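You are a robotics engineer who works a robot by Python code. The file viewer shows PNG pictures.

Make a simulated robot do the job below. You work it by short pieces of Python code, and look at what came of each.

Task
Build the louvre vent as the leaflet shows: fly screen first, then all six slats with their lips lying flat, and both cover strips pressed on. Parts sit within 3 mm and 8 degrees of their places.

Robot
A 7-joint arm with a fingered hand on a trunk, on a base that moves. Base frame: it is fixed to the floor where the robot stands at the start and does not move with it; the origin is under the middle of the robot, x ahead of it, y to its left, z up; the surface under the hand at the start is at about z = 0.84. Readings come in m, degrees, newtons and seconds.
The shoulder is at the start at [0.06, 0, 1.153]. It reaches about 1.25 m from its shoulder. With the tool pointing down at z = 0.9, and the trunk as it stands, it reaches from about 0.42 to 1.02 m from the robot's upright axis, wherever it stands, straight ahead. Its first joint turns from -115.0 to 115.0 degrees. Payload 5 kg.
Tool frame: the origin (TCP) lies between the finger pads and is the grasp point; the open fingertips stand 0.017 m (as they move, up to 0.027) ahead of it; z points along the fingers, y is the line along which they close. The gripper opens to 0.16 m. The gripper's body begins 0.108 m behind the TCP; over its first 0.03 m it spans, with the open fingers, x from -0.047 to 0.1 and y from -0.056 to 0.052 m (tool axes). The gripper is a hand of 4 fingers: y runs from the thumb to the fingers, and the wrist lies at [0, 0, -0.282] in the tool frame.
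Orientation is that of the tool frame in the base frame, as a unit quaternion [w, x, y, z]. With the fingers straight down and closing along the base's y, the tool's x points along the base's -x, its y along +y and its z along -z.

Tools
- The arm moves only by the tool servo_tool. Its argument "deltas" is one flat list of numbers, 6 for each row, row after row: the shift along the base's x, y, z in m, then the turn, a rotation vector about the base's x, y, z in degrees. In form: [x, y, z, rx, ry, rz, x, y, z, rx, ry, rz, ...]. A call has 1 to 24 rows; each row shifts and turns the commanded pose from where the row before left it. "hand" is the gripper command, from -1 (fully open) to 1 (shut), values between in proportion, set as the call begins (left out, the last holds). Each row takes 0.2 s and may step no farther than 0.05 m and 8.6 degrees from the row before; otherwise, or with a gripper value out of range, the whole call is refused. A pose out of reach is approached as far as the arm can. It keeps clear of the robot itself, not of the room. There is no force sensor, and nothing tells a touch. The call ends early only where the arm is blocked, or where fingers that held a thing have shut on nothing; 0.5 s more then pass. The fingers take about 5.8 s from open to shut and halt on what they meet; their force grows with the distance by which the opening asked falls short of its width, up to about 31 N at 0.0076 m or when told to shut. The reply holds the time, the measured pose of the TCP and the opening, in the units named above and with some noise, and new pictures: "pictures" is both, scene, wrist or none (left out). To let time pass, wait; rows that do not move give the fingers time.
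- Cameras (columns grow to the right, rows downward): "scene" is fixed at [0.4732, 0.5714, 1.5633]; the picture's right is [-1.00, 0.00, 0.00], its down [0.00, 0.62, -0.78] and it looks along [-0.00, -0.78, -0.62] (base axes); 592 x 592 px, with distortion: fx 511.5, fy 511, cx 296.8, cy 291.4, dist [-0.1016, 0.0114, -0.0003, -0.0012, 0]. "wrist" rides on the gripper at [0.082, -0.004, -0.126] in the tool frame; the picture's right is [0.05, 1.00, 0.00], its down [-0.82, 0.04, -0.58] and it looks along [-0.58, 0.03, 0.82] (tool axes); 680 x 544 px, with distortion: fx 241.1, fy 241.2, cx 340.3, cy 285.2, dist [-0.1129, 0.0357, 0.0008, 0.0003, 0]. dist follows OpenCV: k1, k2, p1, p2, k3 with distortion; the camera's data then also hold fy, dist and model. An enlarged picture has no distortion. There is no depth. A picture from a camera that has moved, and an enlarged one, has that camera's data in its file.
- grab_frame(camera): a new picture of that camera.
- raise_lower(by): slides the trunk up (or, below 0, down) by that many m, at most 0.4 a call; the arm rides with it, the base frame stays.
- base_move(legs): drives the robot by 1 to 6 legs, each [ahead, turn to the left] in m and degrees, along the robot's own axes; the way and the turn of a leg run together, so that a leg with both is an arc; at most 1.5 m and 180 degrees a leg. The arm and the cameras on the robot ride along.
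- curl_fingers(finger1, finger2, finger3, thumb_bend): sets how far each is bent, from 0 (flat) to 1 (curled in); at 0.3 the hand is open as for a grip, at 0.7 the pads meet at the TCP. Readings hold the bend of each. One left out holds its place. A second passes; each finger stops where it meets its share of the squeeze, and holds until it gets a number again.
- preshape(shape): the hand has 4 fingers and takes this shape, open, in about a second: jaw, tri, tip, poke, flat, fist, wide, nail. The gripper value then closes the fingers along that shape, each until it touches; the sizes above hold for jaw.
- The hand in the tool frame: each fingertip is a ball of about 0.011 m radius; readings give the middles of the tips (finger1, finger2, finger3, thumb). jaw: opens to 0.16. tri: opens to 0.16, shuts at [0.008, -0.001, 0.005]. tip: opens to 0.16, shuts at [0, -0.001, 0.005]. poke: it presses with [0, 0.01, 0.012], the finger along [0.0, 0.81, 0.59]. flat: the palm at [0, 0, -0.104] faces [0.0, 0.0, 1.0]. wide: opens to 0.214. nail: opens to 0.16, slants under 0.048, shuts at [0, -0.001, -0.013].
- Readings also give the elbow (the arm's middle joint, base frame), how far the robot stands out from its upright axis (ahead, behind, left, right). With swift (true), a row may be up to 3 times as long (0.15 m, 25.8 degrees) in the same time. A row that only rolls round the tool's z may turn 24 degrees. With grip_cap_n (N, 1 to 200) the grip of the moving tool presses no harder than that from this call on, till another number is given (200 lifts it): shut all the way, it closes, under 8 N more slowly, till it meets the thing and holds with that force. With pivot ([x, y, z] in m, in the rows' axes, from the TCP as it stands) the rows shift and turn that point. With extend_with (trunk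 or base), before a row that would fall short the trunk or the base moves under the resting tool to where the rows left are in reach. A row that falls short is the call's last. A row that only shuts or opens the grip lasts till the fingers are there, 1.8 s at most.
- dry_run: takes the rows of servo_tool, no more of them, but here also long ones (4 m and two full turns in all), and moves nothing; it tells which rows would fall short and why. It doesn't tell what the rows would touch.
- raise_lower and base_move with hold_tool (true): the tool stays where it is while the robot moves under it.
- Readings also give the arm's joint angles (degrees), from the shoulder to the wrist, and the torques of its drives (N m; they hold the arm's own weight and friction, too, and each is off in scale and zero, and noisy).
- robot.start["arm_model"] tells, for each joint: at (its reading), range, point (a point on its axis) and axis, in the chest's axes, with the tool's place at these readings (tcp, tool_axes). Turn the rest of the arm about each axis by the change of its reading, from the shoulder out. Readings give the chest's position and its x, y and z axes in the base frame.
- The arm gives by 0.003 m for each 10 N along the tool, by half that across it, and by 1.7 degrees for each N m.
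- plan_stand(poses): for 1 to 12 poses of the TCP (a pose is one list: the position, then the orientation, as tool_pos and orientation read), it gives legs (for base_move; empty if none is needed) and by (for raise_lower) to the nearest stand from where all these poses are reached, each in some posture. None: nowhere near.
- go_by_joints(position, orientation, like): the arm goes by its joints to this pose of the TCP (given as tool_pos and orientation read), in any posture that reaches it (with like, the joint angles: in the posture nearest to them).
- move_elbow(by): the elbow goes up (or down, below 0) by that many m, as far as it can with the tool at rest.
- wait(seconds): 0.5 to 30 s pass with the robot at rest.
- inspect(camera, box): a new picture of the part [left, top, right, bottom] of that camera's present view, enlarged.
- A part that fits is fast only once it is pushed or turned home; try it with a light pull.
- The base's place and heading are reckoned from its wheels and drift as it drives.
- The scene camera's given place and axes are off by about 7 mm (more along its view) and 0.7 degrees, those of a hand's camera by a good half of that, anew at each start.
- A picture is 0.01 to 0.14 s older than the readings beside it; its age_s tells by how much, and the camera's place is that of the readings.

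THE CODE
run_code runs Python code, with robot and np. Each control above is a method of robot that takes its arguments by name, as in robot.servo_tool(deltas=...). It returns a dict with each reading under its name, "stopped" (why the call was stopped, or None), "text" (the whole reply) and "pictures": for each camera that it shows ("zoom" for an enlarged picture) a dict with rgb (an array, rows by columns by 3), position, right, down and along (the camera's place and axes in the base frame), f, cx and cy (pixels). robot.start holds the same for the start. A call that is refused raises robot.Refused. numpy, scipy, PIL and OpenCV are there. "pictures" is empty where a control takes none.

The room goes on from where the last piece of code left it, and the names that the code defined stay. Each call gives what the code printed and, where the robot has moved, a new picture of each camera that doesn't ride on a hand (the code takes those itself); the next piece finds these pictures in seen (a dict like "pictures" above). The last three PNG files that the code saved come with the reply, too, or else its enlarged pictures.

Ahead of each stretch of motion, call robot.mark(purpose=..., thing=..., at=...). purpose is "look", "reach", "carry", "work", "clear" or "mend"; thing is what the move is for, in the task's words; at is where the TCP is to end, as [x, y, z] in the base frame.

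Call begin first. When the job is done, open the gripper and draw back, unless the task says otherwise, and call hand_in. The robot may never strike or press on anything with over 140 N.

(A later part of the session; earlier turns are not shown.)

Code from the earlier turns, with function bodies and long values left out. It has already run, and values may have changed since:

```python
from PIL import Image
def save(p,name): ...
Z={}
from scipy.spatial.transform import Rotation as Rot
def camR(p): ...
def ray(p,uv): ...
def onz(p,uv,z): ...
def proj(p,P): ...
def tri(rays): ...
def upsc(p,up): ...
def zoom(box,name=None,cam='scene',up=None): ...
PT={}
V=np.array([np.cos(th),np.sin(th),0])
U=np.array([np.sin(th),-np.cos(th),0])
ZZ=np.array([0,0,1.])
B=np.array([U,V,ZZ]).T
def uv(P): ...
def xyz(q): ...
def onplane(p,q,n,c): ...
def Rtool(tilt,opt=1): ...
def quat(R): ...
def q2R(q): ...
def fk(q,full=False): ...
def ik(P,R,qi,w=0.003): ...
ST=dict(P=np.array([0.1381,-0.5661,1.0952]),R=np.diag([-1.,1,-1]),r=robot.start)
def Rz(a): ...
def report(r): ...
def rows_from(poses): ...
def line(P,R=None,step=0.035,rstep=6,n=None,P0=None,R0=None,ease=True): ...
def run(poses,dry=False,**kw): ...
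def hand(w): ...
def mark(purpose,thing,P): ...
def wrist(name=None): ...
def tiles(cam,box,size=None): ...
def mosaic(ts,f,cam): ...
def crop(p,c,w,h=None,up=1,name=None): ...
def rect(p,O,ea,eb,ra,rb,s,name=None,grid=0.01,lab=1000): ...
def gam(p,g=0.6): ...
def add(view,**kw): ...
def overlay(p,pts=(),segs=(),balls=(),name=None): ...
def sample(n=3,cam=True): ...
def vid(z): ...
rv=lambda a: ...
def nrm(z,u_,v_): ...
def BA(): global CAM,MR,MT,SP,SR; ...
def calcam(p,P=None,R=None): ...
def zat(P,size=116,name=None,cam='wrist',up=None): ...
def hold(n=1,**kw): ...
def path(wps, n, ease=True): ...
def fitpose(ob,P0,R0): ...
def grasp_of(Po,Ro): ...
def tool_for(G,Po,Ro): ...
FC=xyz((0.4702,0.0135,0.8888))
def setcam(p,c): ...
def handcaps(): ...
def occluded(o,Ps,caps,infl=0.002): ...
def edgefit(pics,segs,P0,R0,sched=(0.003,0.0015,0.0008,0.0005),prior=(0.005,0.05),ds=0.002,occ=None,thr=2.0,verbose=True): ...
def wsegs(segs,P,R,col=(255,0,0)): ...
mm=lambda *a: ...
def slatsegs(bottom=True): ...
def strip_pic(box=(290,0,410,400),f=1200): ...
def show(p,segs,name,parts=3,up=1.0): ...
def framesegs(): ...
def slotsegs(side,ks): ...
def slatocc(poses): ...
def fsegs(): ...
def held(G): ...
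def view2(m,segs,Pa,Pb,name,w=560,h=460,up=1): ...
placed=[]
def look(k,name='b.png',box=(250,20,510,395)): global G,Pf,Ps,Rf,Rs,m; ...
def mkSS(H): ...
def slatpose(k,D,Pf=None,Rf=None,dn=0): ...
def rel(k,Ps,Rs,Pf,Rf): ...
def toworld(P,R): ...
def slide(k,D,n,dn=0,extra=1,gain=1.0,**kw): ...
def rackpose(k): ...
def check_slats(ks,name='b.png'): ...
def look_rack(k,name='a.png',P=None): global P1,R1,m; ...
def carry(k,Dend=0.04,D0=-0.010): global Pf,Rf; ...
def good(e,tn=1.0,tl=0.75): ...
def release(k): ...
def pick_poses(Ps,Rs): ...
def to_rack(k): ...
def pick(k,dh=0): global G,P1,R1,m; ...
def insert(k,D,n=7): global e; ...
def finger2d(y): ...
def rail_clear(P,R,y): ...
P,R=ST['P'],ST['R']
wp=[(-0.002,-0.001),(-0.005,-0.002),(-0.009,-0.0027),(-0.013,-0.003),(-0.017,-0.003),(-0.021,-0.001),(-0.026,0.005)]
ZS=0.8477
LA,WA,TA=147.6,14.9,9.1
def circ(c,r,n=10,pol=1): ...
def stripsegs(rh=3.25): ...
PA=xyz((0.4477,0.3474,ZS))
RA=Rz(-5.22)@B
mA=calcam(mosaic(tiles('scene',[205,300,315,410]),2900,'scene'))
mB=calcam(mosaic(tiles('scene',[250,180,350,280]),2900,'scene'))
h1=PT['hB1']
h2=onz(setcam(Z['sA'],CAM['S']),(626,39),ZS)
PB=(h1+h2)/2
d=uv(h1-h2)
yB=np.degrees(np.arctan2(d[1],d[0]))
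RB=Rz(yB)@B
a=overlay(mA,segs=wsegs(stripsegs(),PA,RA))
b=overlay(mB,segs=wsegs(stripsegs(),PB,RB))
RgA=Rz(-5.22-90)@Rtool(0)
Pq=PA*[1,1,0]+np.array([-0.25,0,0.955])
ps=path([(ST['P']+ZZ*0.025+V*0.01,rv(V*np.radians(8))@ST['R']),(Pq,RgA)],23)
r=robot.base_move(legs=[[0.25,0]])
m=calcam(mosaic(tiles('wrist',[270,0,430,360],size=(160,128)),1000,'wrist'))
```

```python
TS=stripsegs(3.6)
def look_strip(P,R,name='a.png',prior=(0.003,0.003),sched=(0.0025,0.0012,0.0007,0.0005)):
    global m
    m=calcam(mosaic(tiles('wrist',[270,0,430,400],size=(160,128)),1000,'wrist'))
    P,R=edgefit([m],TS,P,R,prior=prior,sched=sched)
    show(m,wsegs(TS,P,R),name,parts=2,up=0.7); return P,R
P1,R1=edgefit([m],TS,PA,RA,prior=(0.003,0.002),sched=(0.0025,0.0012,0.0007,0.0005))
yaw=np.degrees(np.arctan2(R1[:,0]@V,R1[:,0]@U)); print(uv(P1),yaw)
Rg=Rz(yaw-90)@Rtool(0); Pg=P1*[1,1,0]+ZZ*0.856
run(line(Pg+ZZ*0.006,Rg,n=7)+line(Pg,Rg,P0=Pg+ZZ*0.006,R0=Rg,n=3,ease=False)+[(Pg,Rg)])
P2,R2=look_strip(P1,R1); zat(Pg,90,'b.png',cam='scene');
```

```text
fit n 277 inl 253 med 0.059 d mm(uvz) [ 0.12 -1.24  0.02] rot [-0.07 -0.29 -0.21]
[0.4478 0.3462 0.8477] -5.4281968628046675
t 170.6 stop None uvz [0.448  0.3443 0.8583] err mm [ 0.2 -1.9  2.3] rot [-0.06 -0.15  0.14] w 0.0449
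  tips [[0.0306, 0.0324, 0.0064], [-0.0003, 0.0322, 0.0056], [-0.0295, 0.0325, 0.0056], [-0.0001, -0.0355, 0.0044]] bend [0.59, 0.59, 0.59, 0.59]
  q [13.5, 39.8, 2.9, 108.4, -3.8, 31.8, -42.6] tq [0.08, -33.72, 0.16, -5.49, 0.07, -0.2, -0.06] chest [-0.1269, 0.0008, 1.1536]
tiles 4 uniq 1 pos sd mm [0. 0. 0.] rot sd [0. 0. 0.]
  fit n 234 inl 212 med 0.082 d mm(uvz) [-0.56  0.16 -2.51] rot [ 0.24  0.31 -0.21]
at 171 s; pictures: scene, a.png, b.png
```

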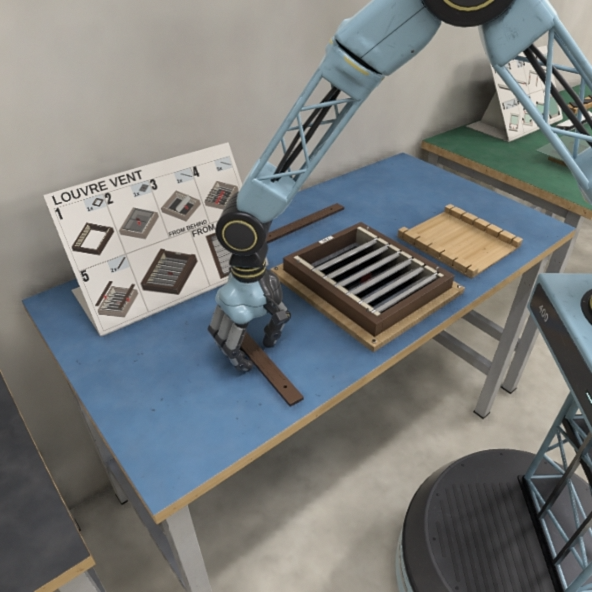

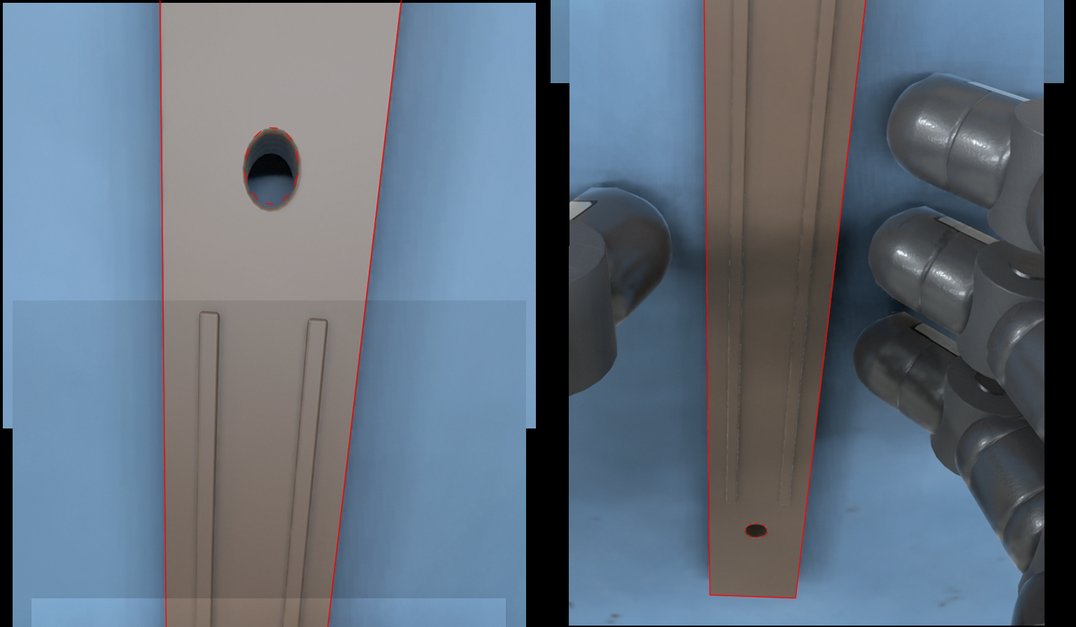

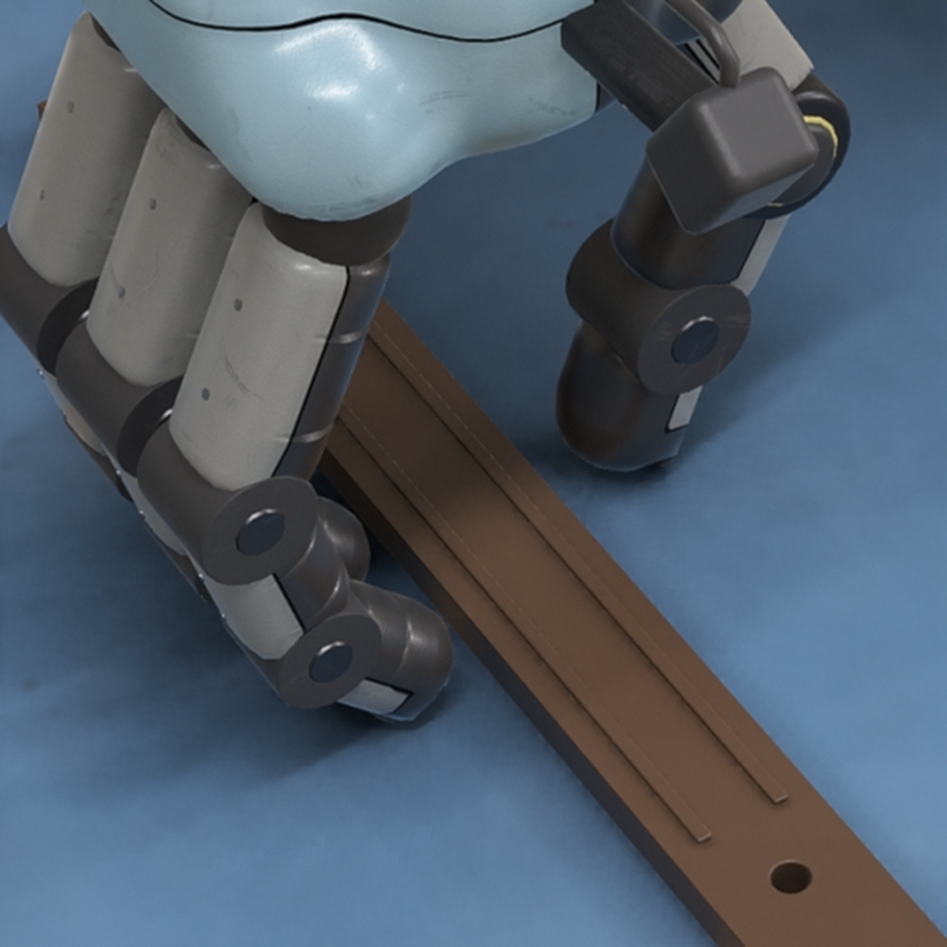

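```python
r=hold(1,hand=1.0,grip_cap_n=16)
r=hold(2)
P2,R2=look_strip(P2,R2); G=grasp_of(P2,R2); print(G[0])
mark('carry','cover strip 1',FC+V*0.113+ZZ*0.02)
run([(Pg+ZZ*h,Rg) for h in (0.004,0.01,0.018,0.026)])
P2,R2=look_strip(*held(G),prior=(0.003,0.03)); G=grasp_of(P2,R2); print(G[0],Rot.from_matrix(B.T@R2).as_rotvec(degrees=True)); zat(Pg,160,'b.png',cam='scene');
```

```text
t 172.5 stop None uvz [0.4481 0.3438 0.8582] err mm [ 0.3 -2.3  2.2] rot [-0.11 -0.04  0.14] w 0.0271
  tips [[0.0297, 0.0202, 0.0056], [-0.0004, 0.0216, 0.0062], [-0.0305, 0.0207, 0.0064], [0.0004, -0.0265, 0.0038]] bend [0.65, 0.65, 0.65, 0.62]
  q [13.5, 39.9, 2.9, 108.4, -3.8, 32.0, -42.6] tq [-0.74, -33.33, 1.46, -6.15, 0.12, -0.29, 0.07] chest [-0.1269, 0.0008, 1.1535]
t 173.0 stop None uvz [0.4481 0.344  0.8585] err mm [ 0.3 -2.2  2.5] rot [-0.06 -0.15  0.14] w 0.0256
  tips [[0.0297, 0.0202, 0.0056], [-0.0004, 0.0216, 0.0062], [-0.0297, 0.0203, 0.0056], [0.0004, -0.0265, 0.0038]] bend [0.65, 0.65, 0.65, 0.62]
  q [13.6, 39.8, 2.9, 108.4, -3.8, 31.9, -42.7] tq [0.13, -33.16, 1.35, -5.68, 0.05, -0.3, 0.05] chest [-0.1269, 0.0008, 1.1536]
tiles 4 uniq 1 pos sd mm [0. 0. 0.] rot sd [0. 0. 0.]
  fit n 57 inl 55 med 0.02 d mm(uvz) [-2.25  2.37  1.29] rot [-0.04 -0.03 -0.12]
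[0.003  0.0022 0.0095]
t 174.4 stop stopped in row 4: the held thing left the tool; the commanded pose is now the measured one uvz [0.4474 0.3455 0.8808] err mm [-0.4 -0.7 -1.2] rot [0.   0.   0.14] w 0.0089
  tips [[0.0295, 0.0132, 0.0054], [0.0001, 0.0135, 0.006], [-0.0302, 0.0131, 0.0064], [0.0003, -0.0188, 0.0038]] bend [0.69, 0.69, 0.69, 0.67]
  q [13.8, 37.7, 3.2, 108.5, -3.7, 34.0, -42.8] tq [-0.72, -36.21, 0.83, -7.11, 0.01, 0.15, -0.07] chest [-0.1265, 0.0007, 1.1535]
tiles 4 uniq 1 pos sd mm [0. 0. 0.] rot sd [0. 0. 0.]
  fit n 41 inl 38 med 0.023 d mm(uvz) [16.93  0.09 -1.55] rot [ 1.36  4.06 -0.34]
[-0.0138  0.0039  0.011 ] [ 1.2882  4.1276 -6.0969]
at 174 s; pictures: scene, a.png, b.png
```

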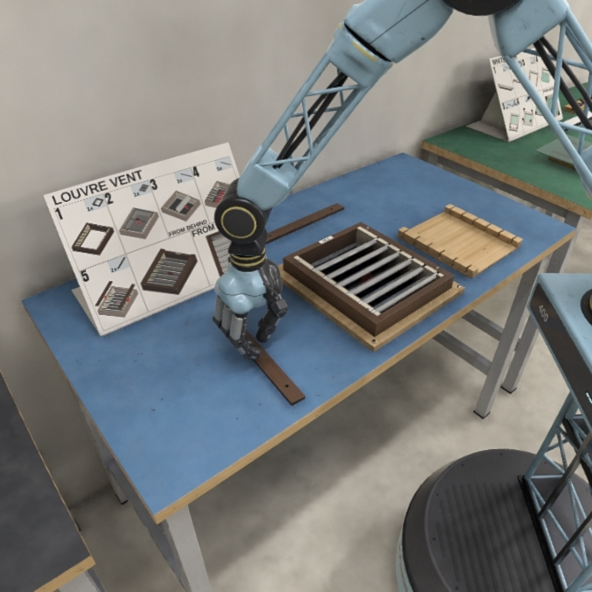

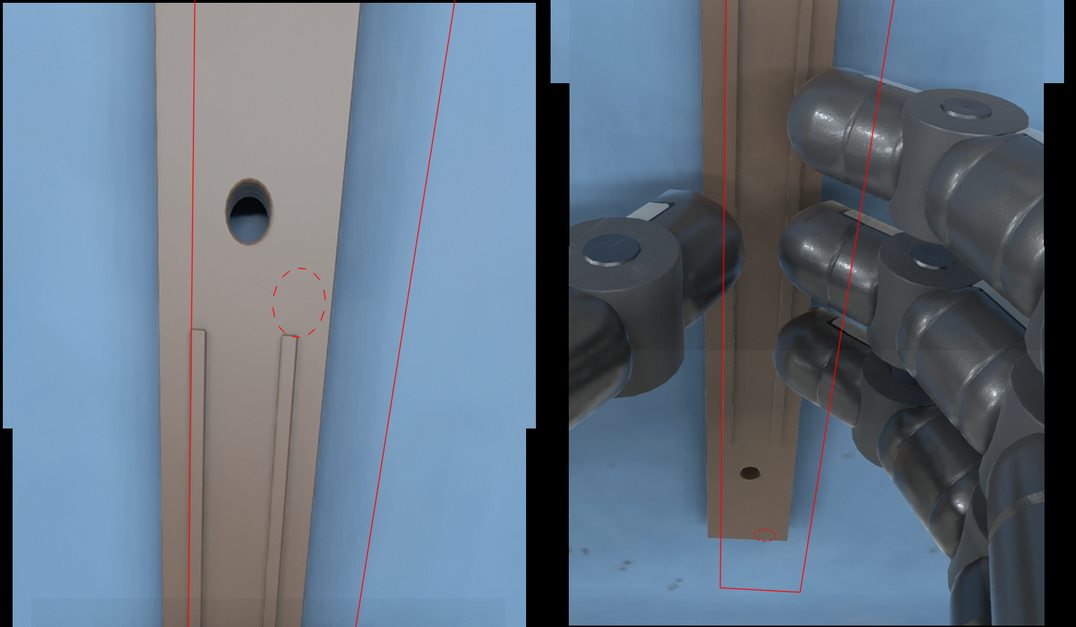

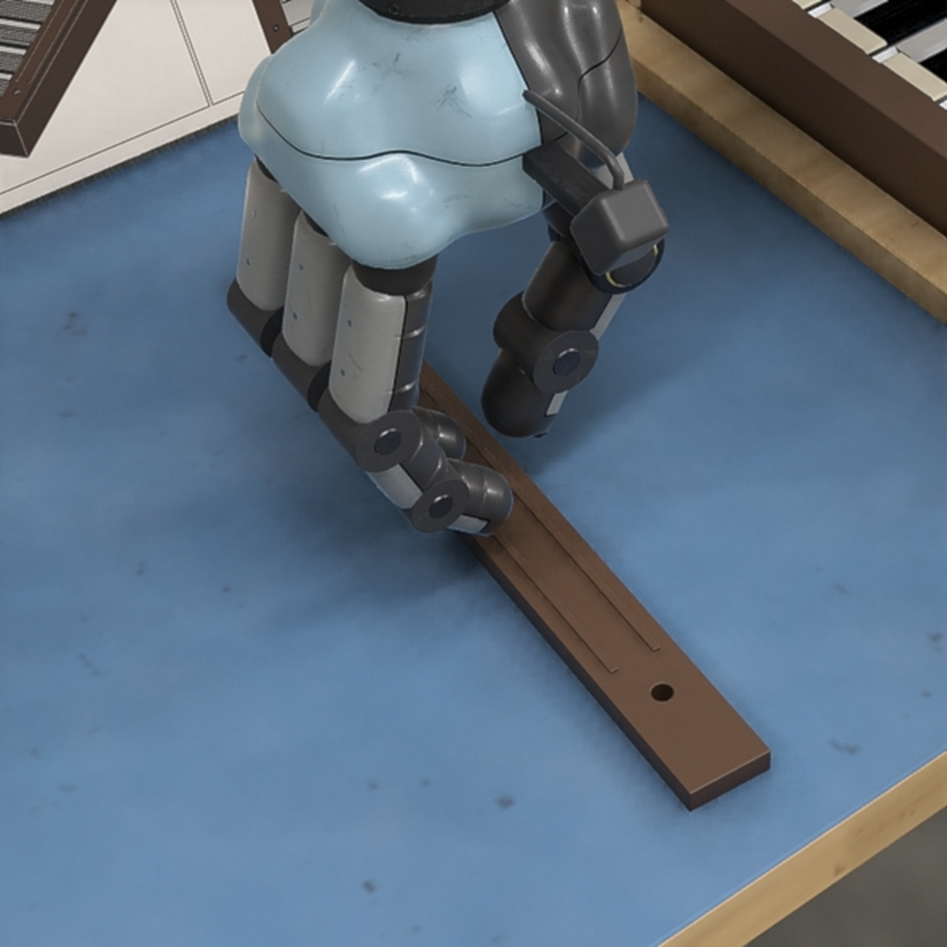

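```python
ST['P']=np.array(ST['r']['tool_pos']); ST['R']=q2R(ST['r']['orientation'])
mark('mend','cover strip 1',PA*[1,1,0]+ZZ*0.845)
report(robot.preshape(shape='nail'))
for i in range(4):
    r=hold(1,hand=hand(0.041))
    if r['width']<0.044: break
wrist('a.png'); zat(ST['P'],120,'b.png',cam='scene')
z=zat(ST['P'],260)
_=rect(gam(z),ST['P']+ST['R'][:,0]*0.0115,ST['R'][:,1],ST['R'][:,2],(-.09,.09),(-.08,.03),0.00017,'c.png')
```

```text
t 175.4 stop None uvz [0.4474 0.3455 0.8807] err mm [ 0.   0.  -0.1] rot [0. 0. 0.] w 0.1599
  tips [[0.0308, 0.1144, -0.0073], [0.0, 0.0882, 0.0081], [-0.0297, 0.1148, -0.0073], [0.0007, -0.0856, 0.0067]] bend [0.1, 0.31, 0.1, 0.32]
  q [13.8, 37.7, 3.2, 108.5, -3.7, 34.0, -42.8] tq [-0.54, -36.8, 0.16, -7.27, 0.02, -0.02, -0.04] chest [-0.1265, 0.0007, 1.1535]
t 178.7 stop None uvz [0.4474 0.3455 0.8806] err mm [ 0.   0.  -0.2] rot [0. 0. 0.] w 0.0404
  tips [[0.0302, 0.1235, -0.0144], [0.0003, 0.03, -0.0122], [-0.03, 0.1237, -0.0133], [0.0001, -0.0336, -0.0139]] bend [0.02, 0.65, 0.03, 0.5]
  q [13.8, 37.7, 3.2, 108.5, -3.7, 34.0, -42.8] tq [0.01, -36.83, 1.01, -7.56, 0.13, -0.08, -0.02] chest [-0.1265, 0.0007, 1.1535]
at 179 s; pictures: scene, a.png, b.png, c.png
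```

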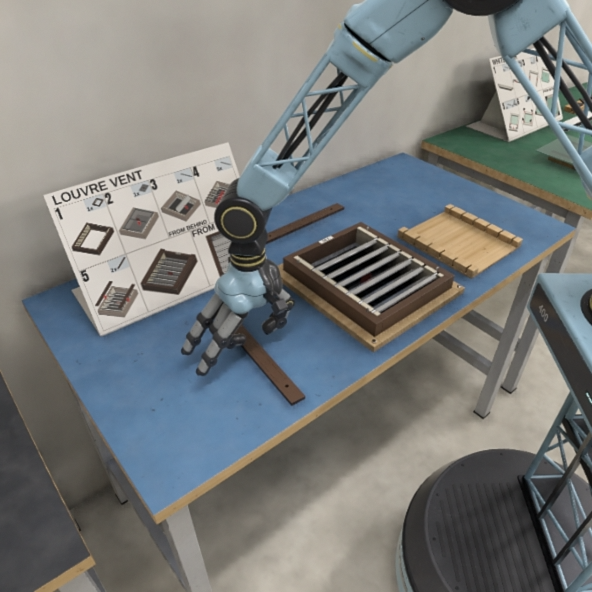

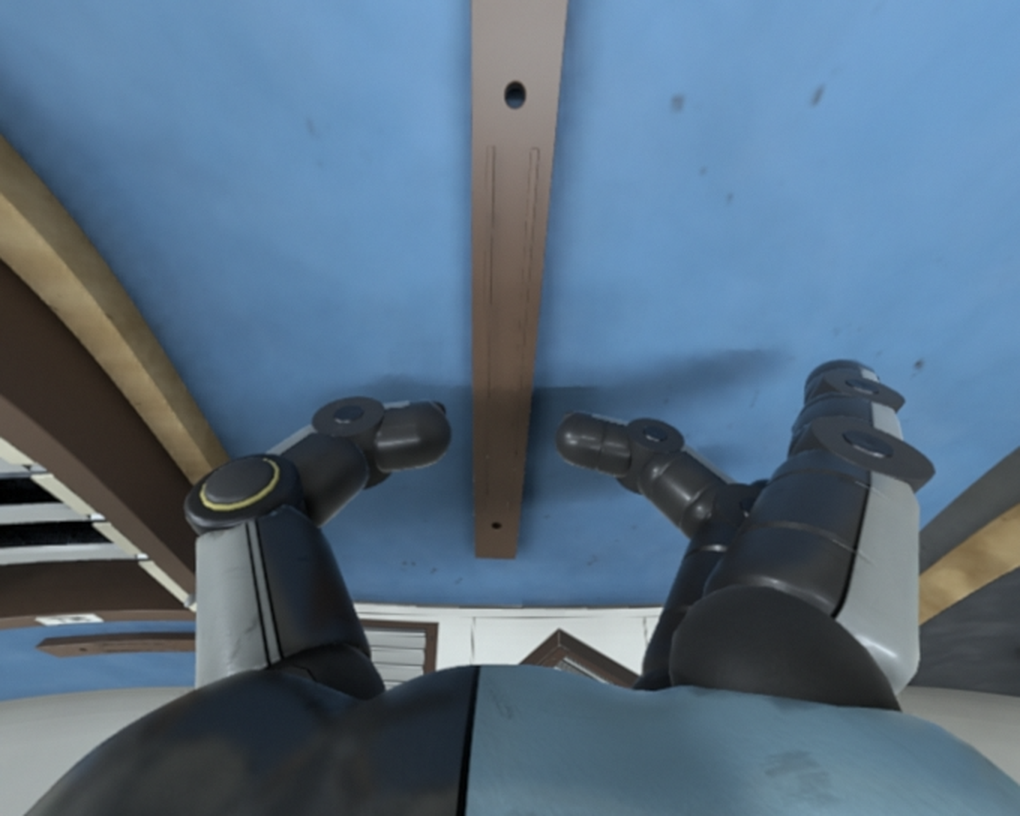

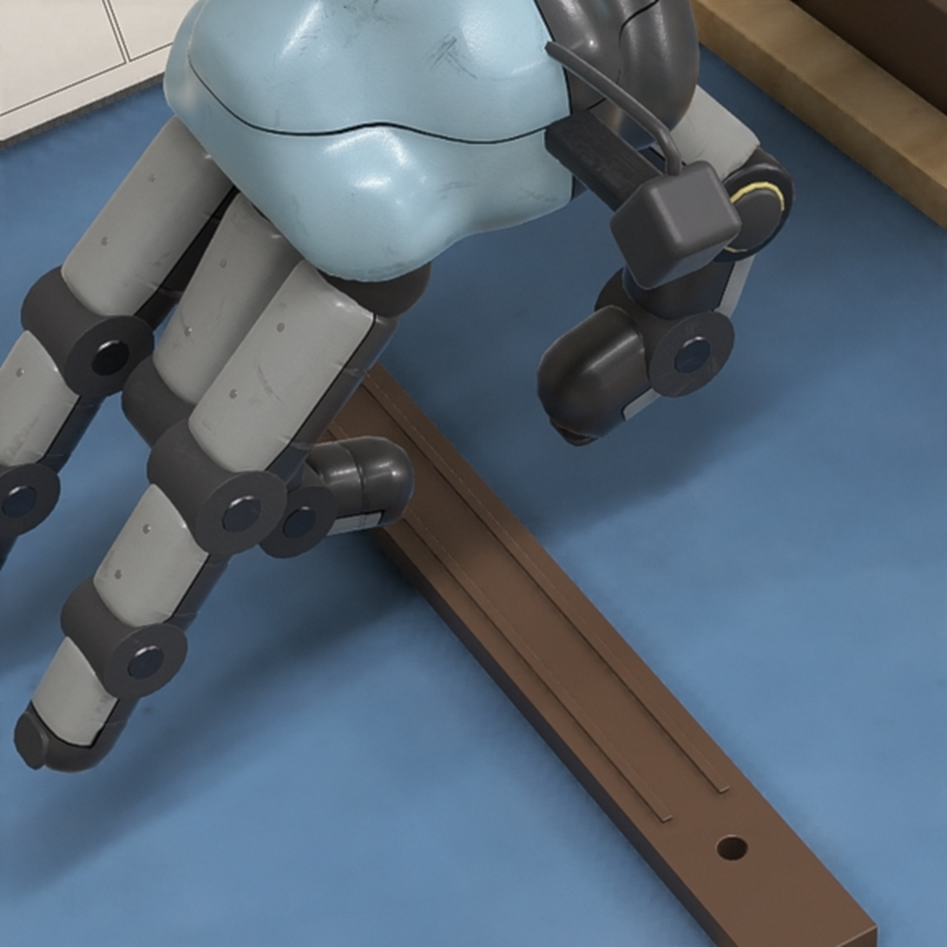

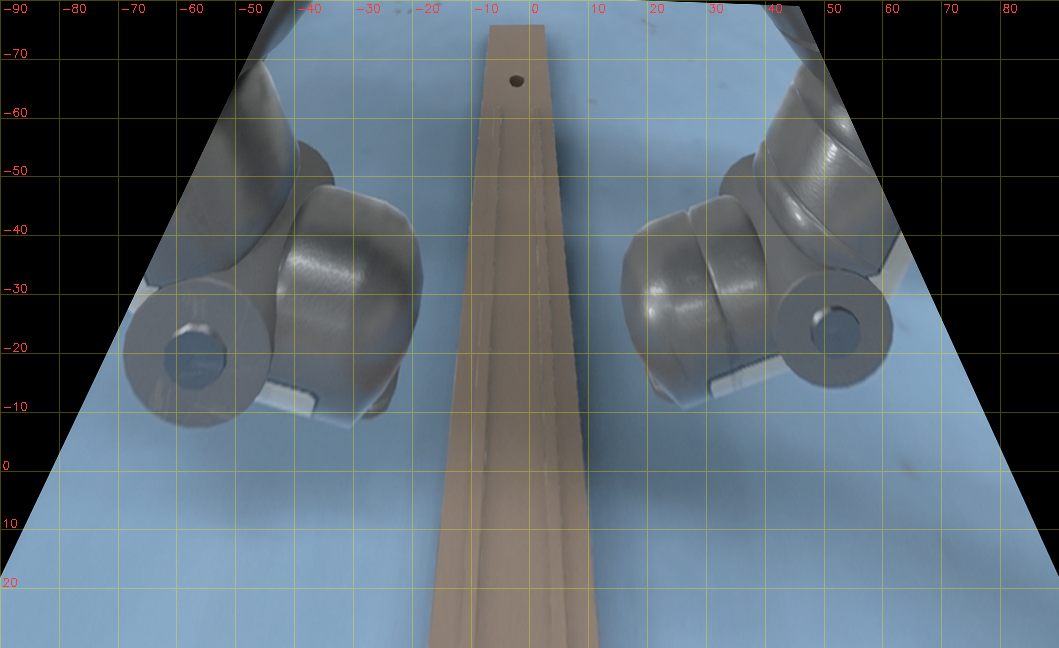

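```python
def handcaps():
    t=np.array(ST['r']['fingertips']); caps=[]
    if ST['r']['shape']=='nail':
        for i,s,r in ((1,1,0.0115),(3,-1,0.0135)):
            j1=t[i]+np.array([0,s*0.023,-0.009]); j2=j1+np.array([0,s*0.018,-0.036]); j3=np.array([0,s*0.032,-0.107])
            caps+=[(t[i],j1,r),(j1,j2,r+.003),(j2,j3,r+.004)]
        return caps
    for i in range(3):
        x,y,z=t[i]; f=(y-0.008)/0.0145
        j1=np.array([x,0.0265+0.011*f,-0.013-0.003*f]); j2=np.array([x,0.044+0.008*f,-0.0485-0.003*f]); j3=np.array([x,0.03,-0.105])
        caps+=[(t[i],j1,0.0115),(j1,j2,0.0135),(j2,j3,0.0145)]
    x,y,z=t[3]; f=(-y-0.0128)/0.0184
    j1=np.array([0,-0.0245-0.0165*f,-0.0155-0.003*f]); j2=np.array([0,-0.05-0.012*f,-0.048-0.006*f]); j3=np.array([0,-0.035,-0.11])
    return caps+[(t[3],j1,0.0135),(j1,j2,0.017),(j2,j3,0.018)]
TS=stripsegs(3.65)
P1,R1=look_strip(P1-V*0.003,R1,prior=(0.004,0.002),sched=(0.005,0.003,0.0015,0.0007,0.0005))
yaw=np.degrees(np.arctan2(R1[:,0]@V,R1[:,0]@U)); print(uv(P1),yaw)
```

```text
tiles 4 uniq 1 pos sd mm [0. 0. 0.] rot sd [0. 0. 0.]
  fit n 243 inl 221 med 0.08 d mm(uvz) [-1.   -0.38 -0.77] rot [ 0.11  0.15 -0.02]
[0.4468 0.3428 0.8469] -5.446880366895238
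at 179 s; pictures: a.png
```

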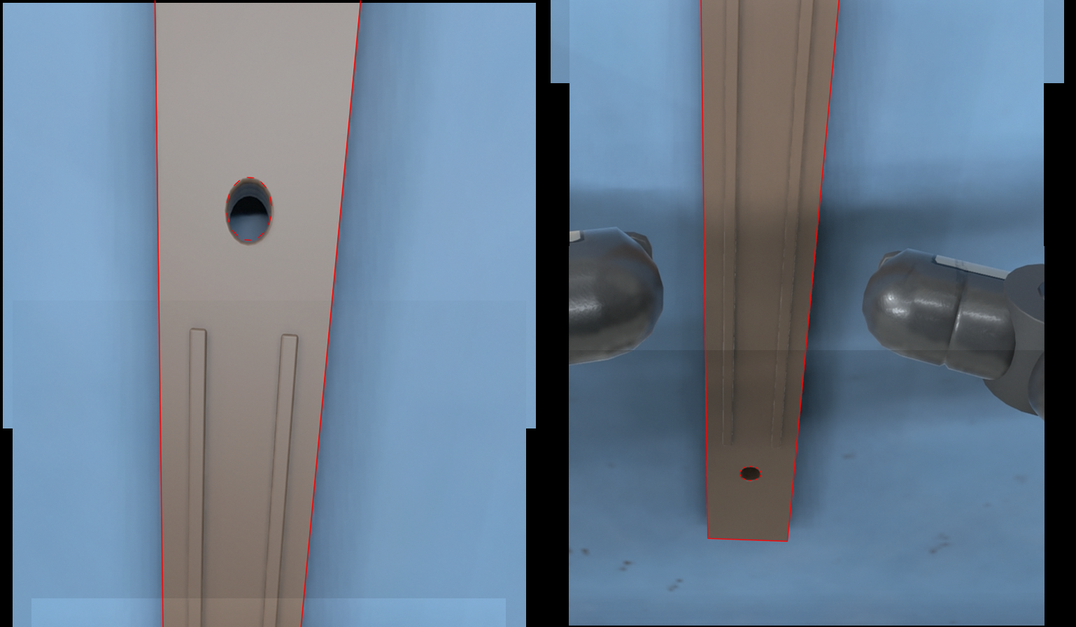

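```python
Rg=Rz(yaw-90)@Rtool(0); Pg=P1*[1,1,0]+ZZ*0.837+Rg[:,1]*0.0012
mark('mend','cover strip 1',Pg)
run(line(Pg+ZZ*0.007,Rg,n=5)+line(Pg,Rg,P0=Pg+ZZ*0.007,R0=Rg,n=3,ease=False)+[(Pg,Rg)])
P2,R2=look_strip(P1,R1); print(grasp_of(P2,R2)[0]); zat(Pg,70,'b.png',cam='scene');
```

```text
t 180.6 stop None uvz [0.4467 0.3438 0.8384] err mm [-0.3 -0.2  1.4] rot [0.   0.   0.16] w 0.0411
  tips [[0.0303, 0.1251, -0.0148], [0.0001, 0.0313, -0.0124], [-0.0298, 0.1242, -0.015], [0.0001, -0.0336, -0.0139]] bend [0.02, 0.64, 0.02, 0.5]
  q [13.6, 41.6, 2.9, 108.6, -4.0, 30.0, -42.5] tq [0.82, -36.89, 0.27, -5.59, 0.03, -0.03, -0.05] chest [-0.1266, 0.0008, 1.1536]
tiles 4 uniq 1 pos sd mm [0. 0. 0.] rot sd [0. 0. 0.]
  fit n 197 inl 179 med 0.07 d mm(uvz) [ 0.39 -1.12 -0.95] rot [-0.01  0.   -0.17]
[-0.0005 -0.0023 -0.009 ]
at 181 s; pictures: scene, a.png, b.png
```

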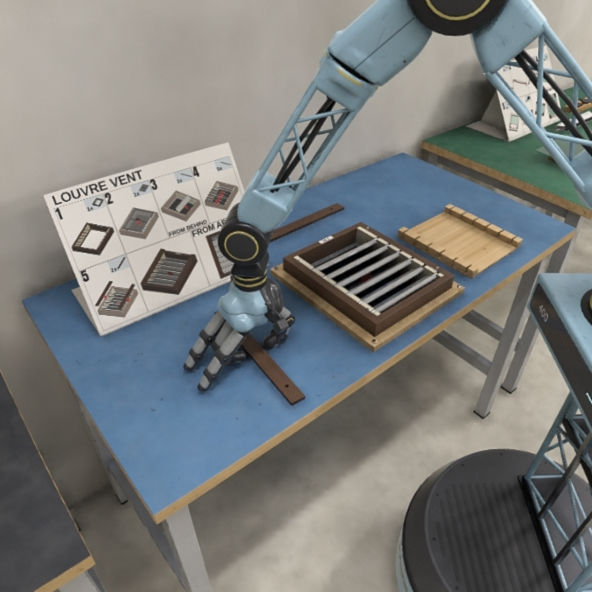

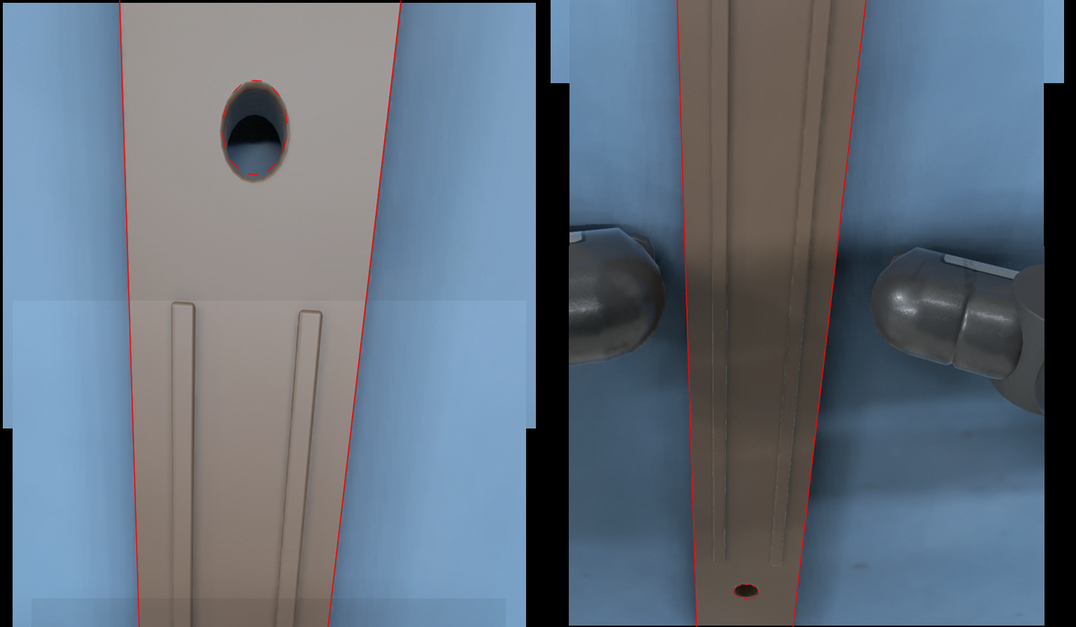

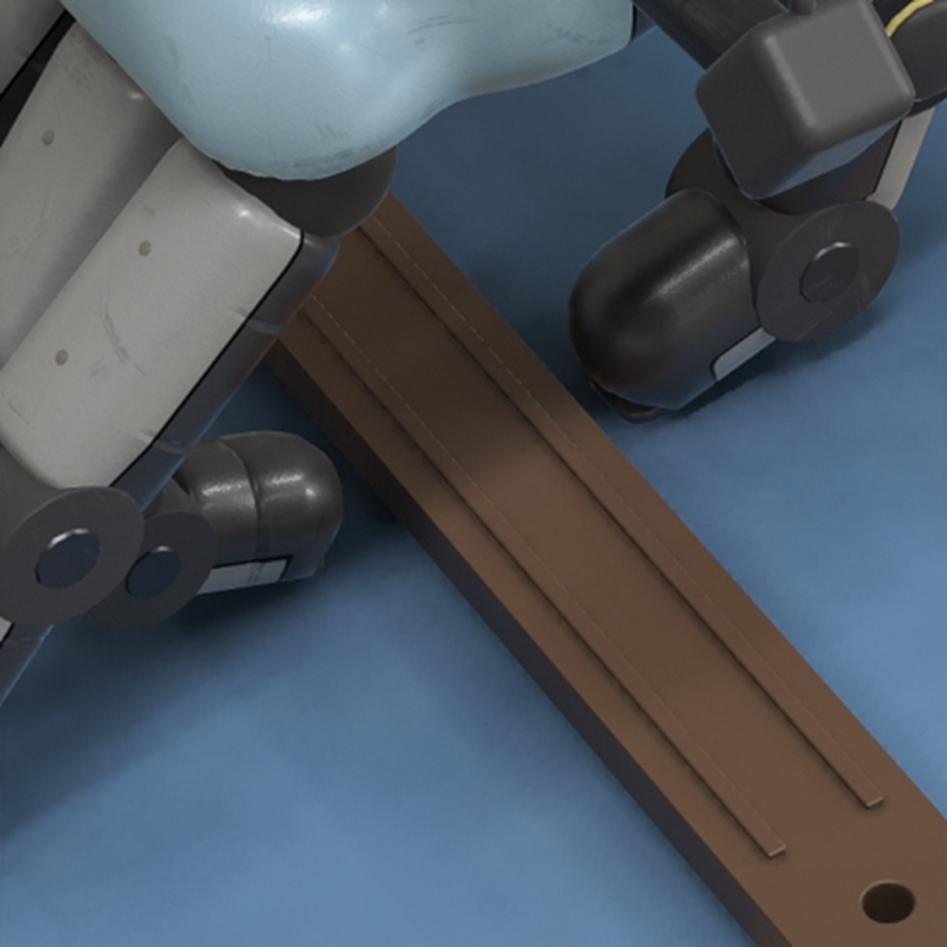

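```python
r=hold(1,hand=1.0,grip_cap_n=5)
r=hold(3)
P2,R2=look_strip(P2,R2,prior=(0.003,0.02),sched=(0.004,0.002,0.001,0.0005)); G=grasp_of(P2,R2); print(G[0]); zat(Pg,70,'b.png',cam='scene');
```

```text
t 182.1 stop None uvz [0.4465 0.3436 0.8382] err mm [-0.4 -0.4  1.2] rot [0.   0.   0.26] w 0.0262
  tips [[0.03, 0.1185, -0.01], [0.0004, 0.0219, -0.0125], [-0.0301, 0.1192, -0.0096], [0.0003, -0.0271, -0.0136]] bend [0.06, 0.7, 0.06, 0.53]
  q [13.8, 41.5, 3.1, 108.7, -4.0, 29.8, -42.6] tq [0.21, -35.83, -0.16, -4.7, -0.19, 1.02, -0.02] chest [-0.1266, 0.0008, 1.1535]
t 183.1 stop None uvz [0.4476 0.3455 0.8392] err mm [0.6 1.5 2.2] rot [ 1.07 -0.18  0.41] w 0.0242
  tips [[0.031, 0.114, -0.0054], [0.0004, 0.0219, -0.0125], [-0.0299, 0.114, -0.0064], [0.0, -0.0263, -0.0141]] bend [0.11, 0.7, 0.11, 0.53]
  q [14.6, 41.2, 3.8, 109.1, -3.6, 28.9, -43.3] tq [2.15, -33.28, -2.53, -3.68, -0.41, 1.67, 0.08] chest [-0.1266, 0.0009, 1.1536]
tiles 4 uniq 1 pos sd mm [0. 0. 0.] rot sd [0. 0. 0.]
  fit n 185 inl 165 med 0.061 d mm(uvz) [-0.08  0.6  -0.59] rot [ 0.93 -0.06  0.08]
[-0.0004 -0.0017 -0.0084]
at 183 s; pictures: scene, a.png, b.png
```

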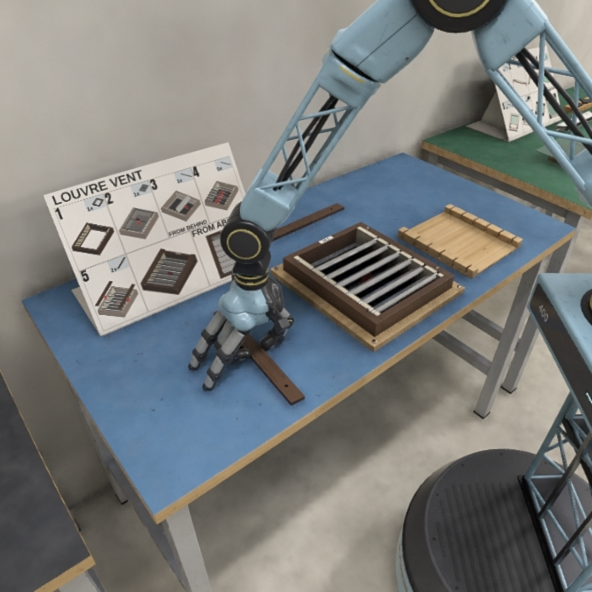

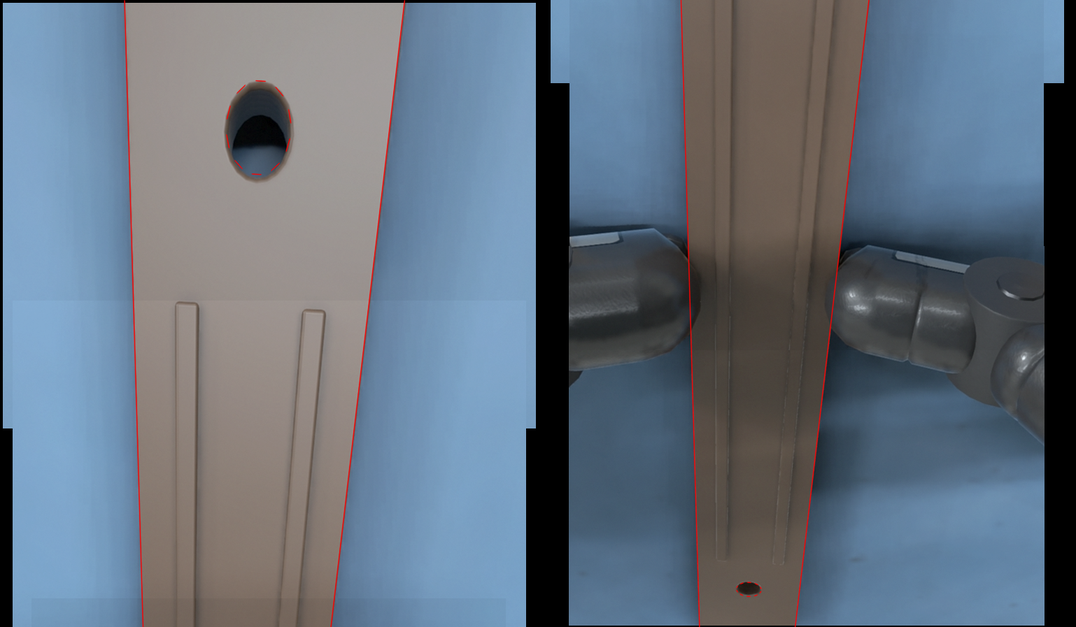

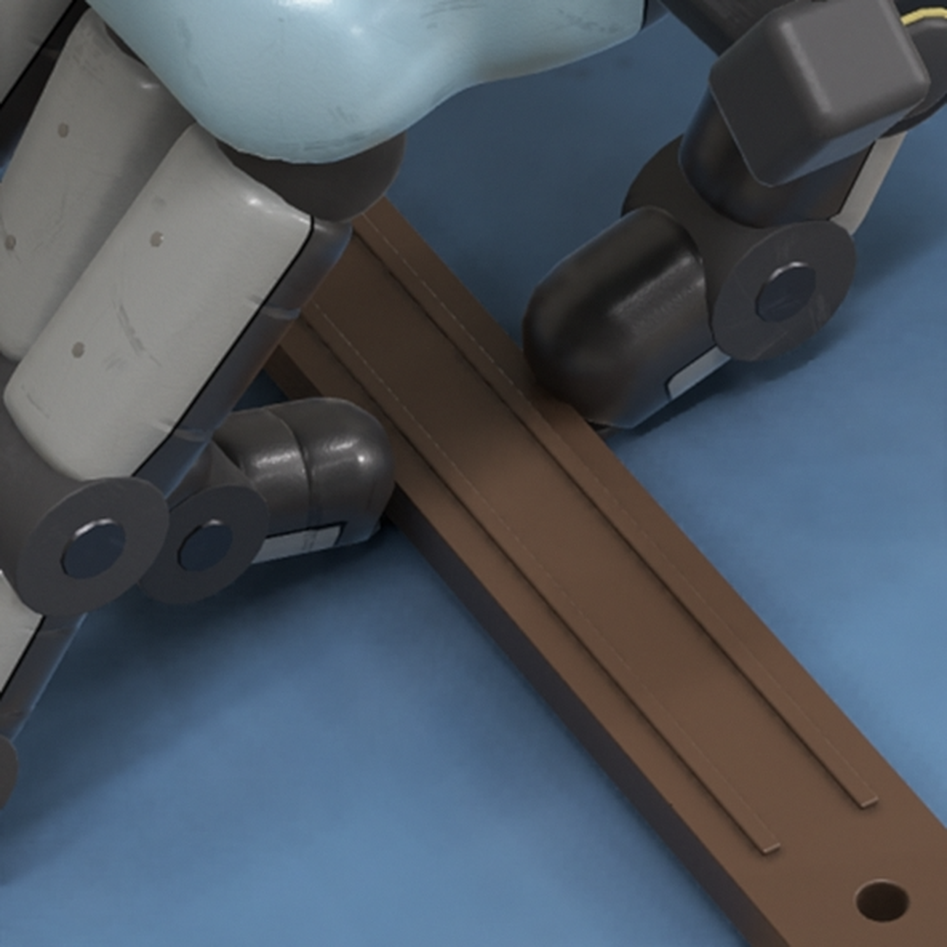

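```python
mark('carry','cover strip 1',FC+V*0.113)
r=run([(Pg+ZZ*h,Rg) for h in (0.005,0.012,0.02,0.028,0.034)])
P2,R2=look_strip(*held(G),prior=(0.003,0.03),sched=(0.004,0.002,0.001,0.0005)); print(grasp_of(P2,R2)[0],Rot.from_matrix(B.T@R2).as_rotvec(degrees=True)); zat(Pg+ZZ*0.03,160,'b.png',cam='scene');
```

```text
t 184.6 stop None uvz [0.447  0.3445 0.8716] err mm [0.1 0.5 0.6] rot [-0.11 -0.04  0.16] w 0.0217
  tips [[0.03, 0.1003, 0.0016], [0.0007, 0.0202, -0.0129], [-0.0295, 0.1002, 0.0027], [0.0, -0.0263, -0.0141]] bend [0.23, 0.71, 0.23, 0.54]
  q [13.9, 38.5, 3.2, 108.8, -3.9, 32.9, -42.6] tq [-0.58, -37.19, 0.54, -7.48, 0.03, 0.11, 0.06] chest [-0.1263, 0.0007, 1.1535]
tiles 4 uniq 1 pos sd mm [0. 0. 0.] rot sd [0. 0. 0.]
  fit n 198 inl 181 med 0.031 d mm(uvz) [ 0.59 -1.42 -2.91] rot [10.53 -1.28  0.12]
[-0.0011 -0.003  -0.0055] [11.5566 -0.9255 -5.4078]
at 185 s; pictures: scene, a.png, b.png
```

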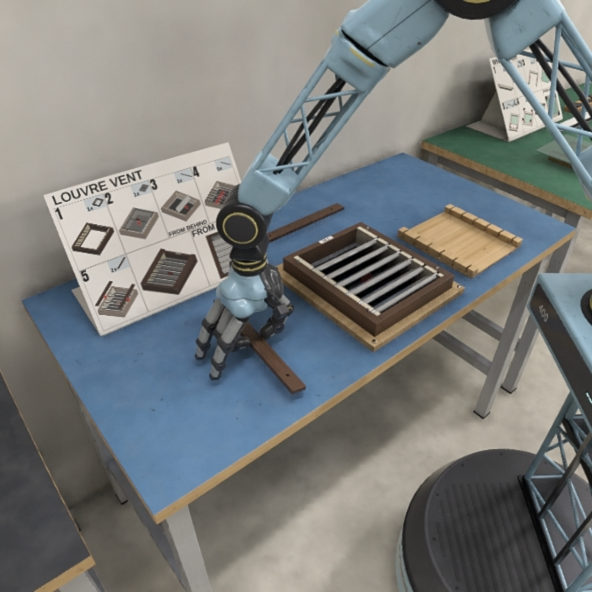

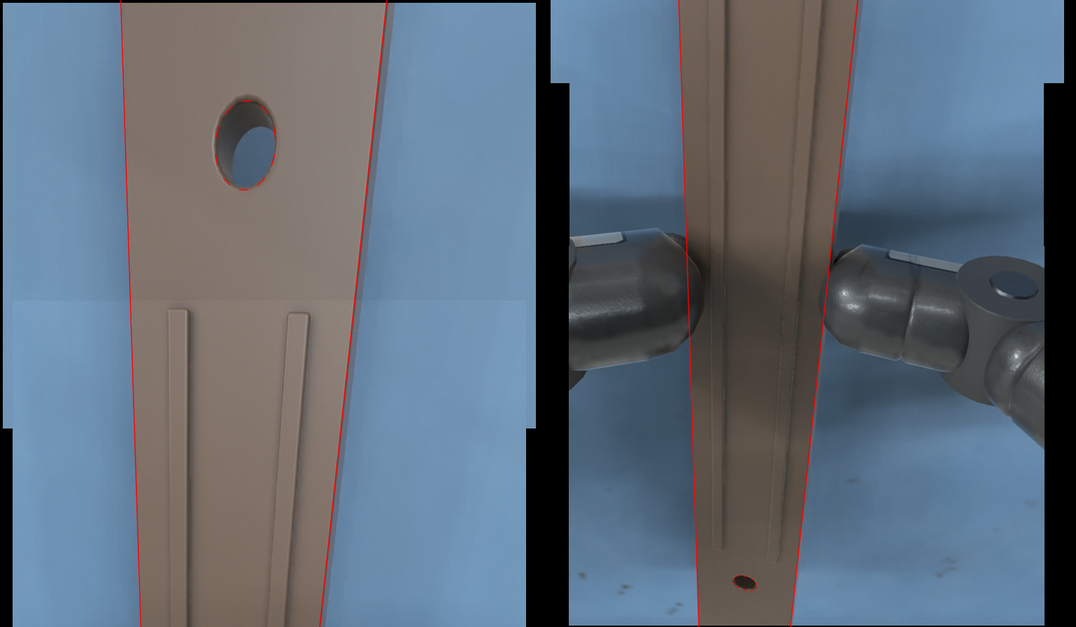

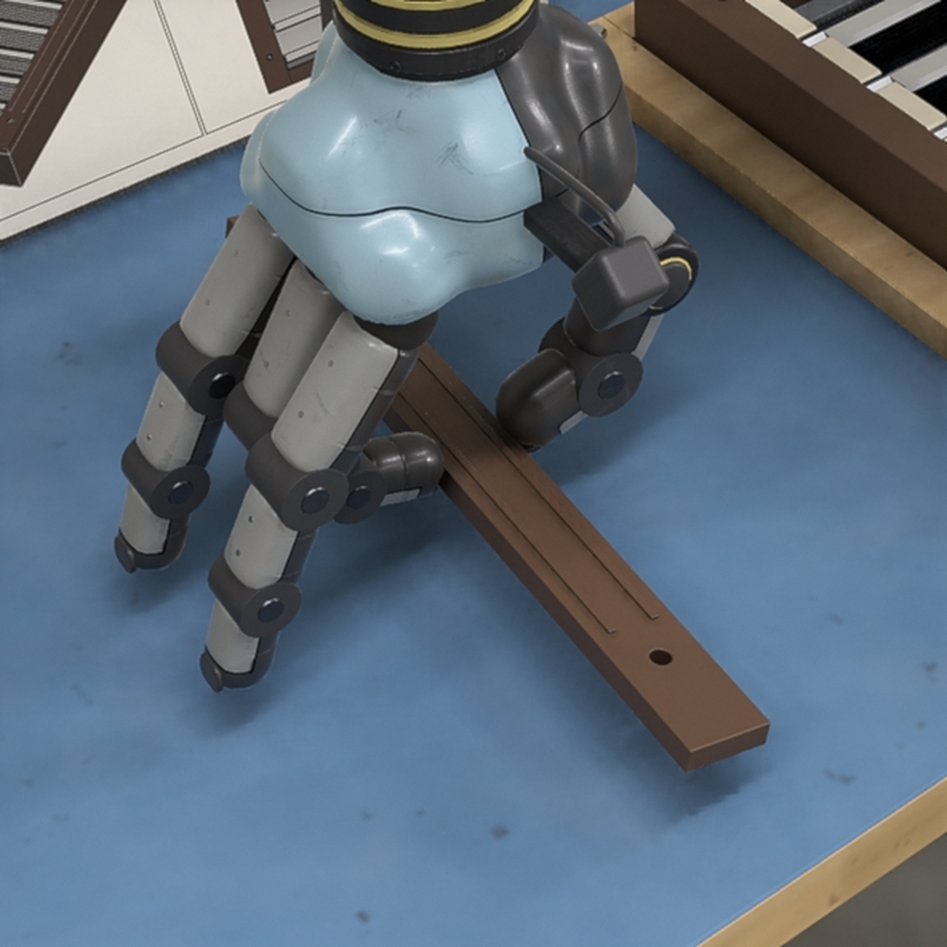

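```python
G=grasp_of(P2,R2)
report(robot.wait(seconds=1.0))
P2,R2=look_strip(*held(G),prior=(0.003,0.05),sched=(0.003,0.0015,0.0008,0.0005)); G=grasp_of(P2,R2); print(G[0],Rot.from_matrix(B.T@R2).as_rotvec(degrees=True))
zat(ST['P'],130,'b.png');
```

```text
t 185.6 stop None uvz [0.447  0.3444 0.8714] err mm [0.1 0.4 0.4] rot [-0.11 -0.04  0.16] w 0.0217
  tips [[0.03, 0.1003, 0.0016], [0.0007, 0.0202, -0.0129], [-0.0295, 0.1002, 0.0027], [0.0, -0.0263, -0.0141]] bend [0.23, 0.71, 0.23, 0.54]
  q [13.9, 38.5, 3.2, 108.7, -3.9, 32.9, -42.6] tq [-1.11, -37.33, 0.87, -7.56, 0.05, -0.14, 0.0] chest [-0.1265, 0.0007, 1.1535]
tiles 4 uniq 1 pos sd mm [0. 0. 0.] rot sd [0. 0. 0.]
  fit n 198 inl 180 med 0.029 d mm(uvz) [-0.   -0.   -0.01] rot [-0.01 -0.    0.  ]
[-0.0011 -0.003  -0.0055] [11.5441 -0.9306 -5.4068]
at 186 s; pictures: scene, a.png, b.png
```

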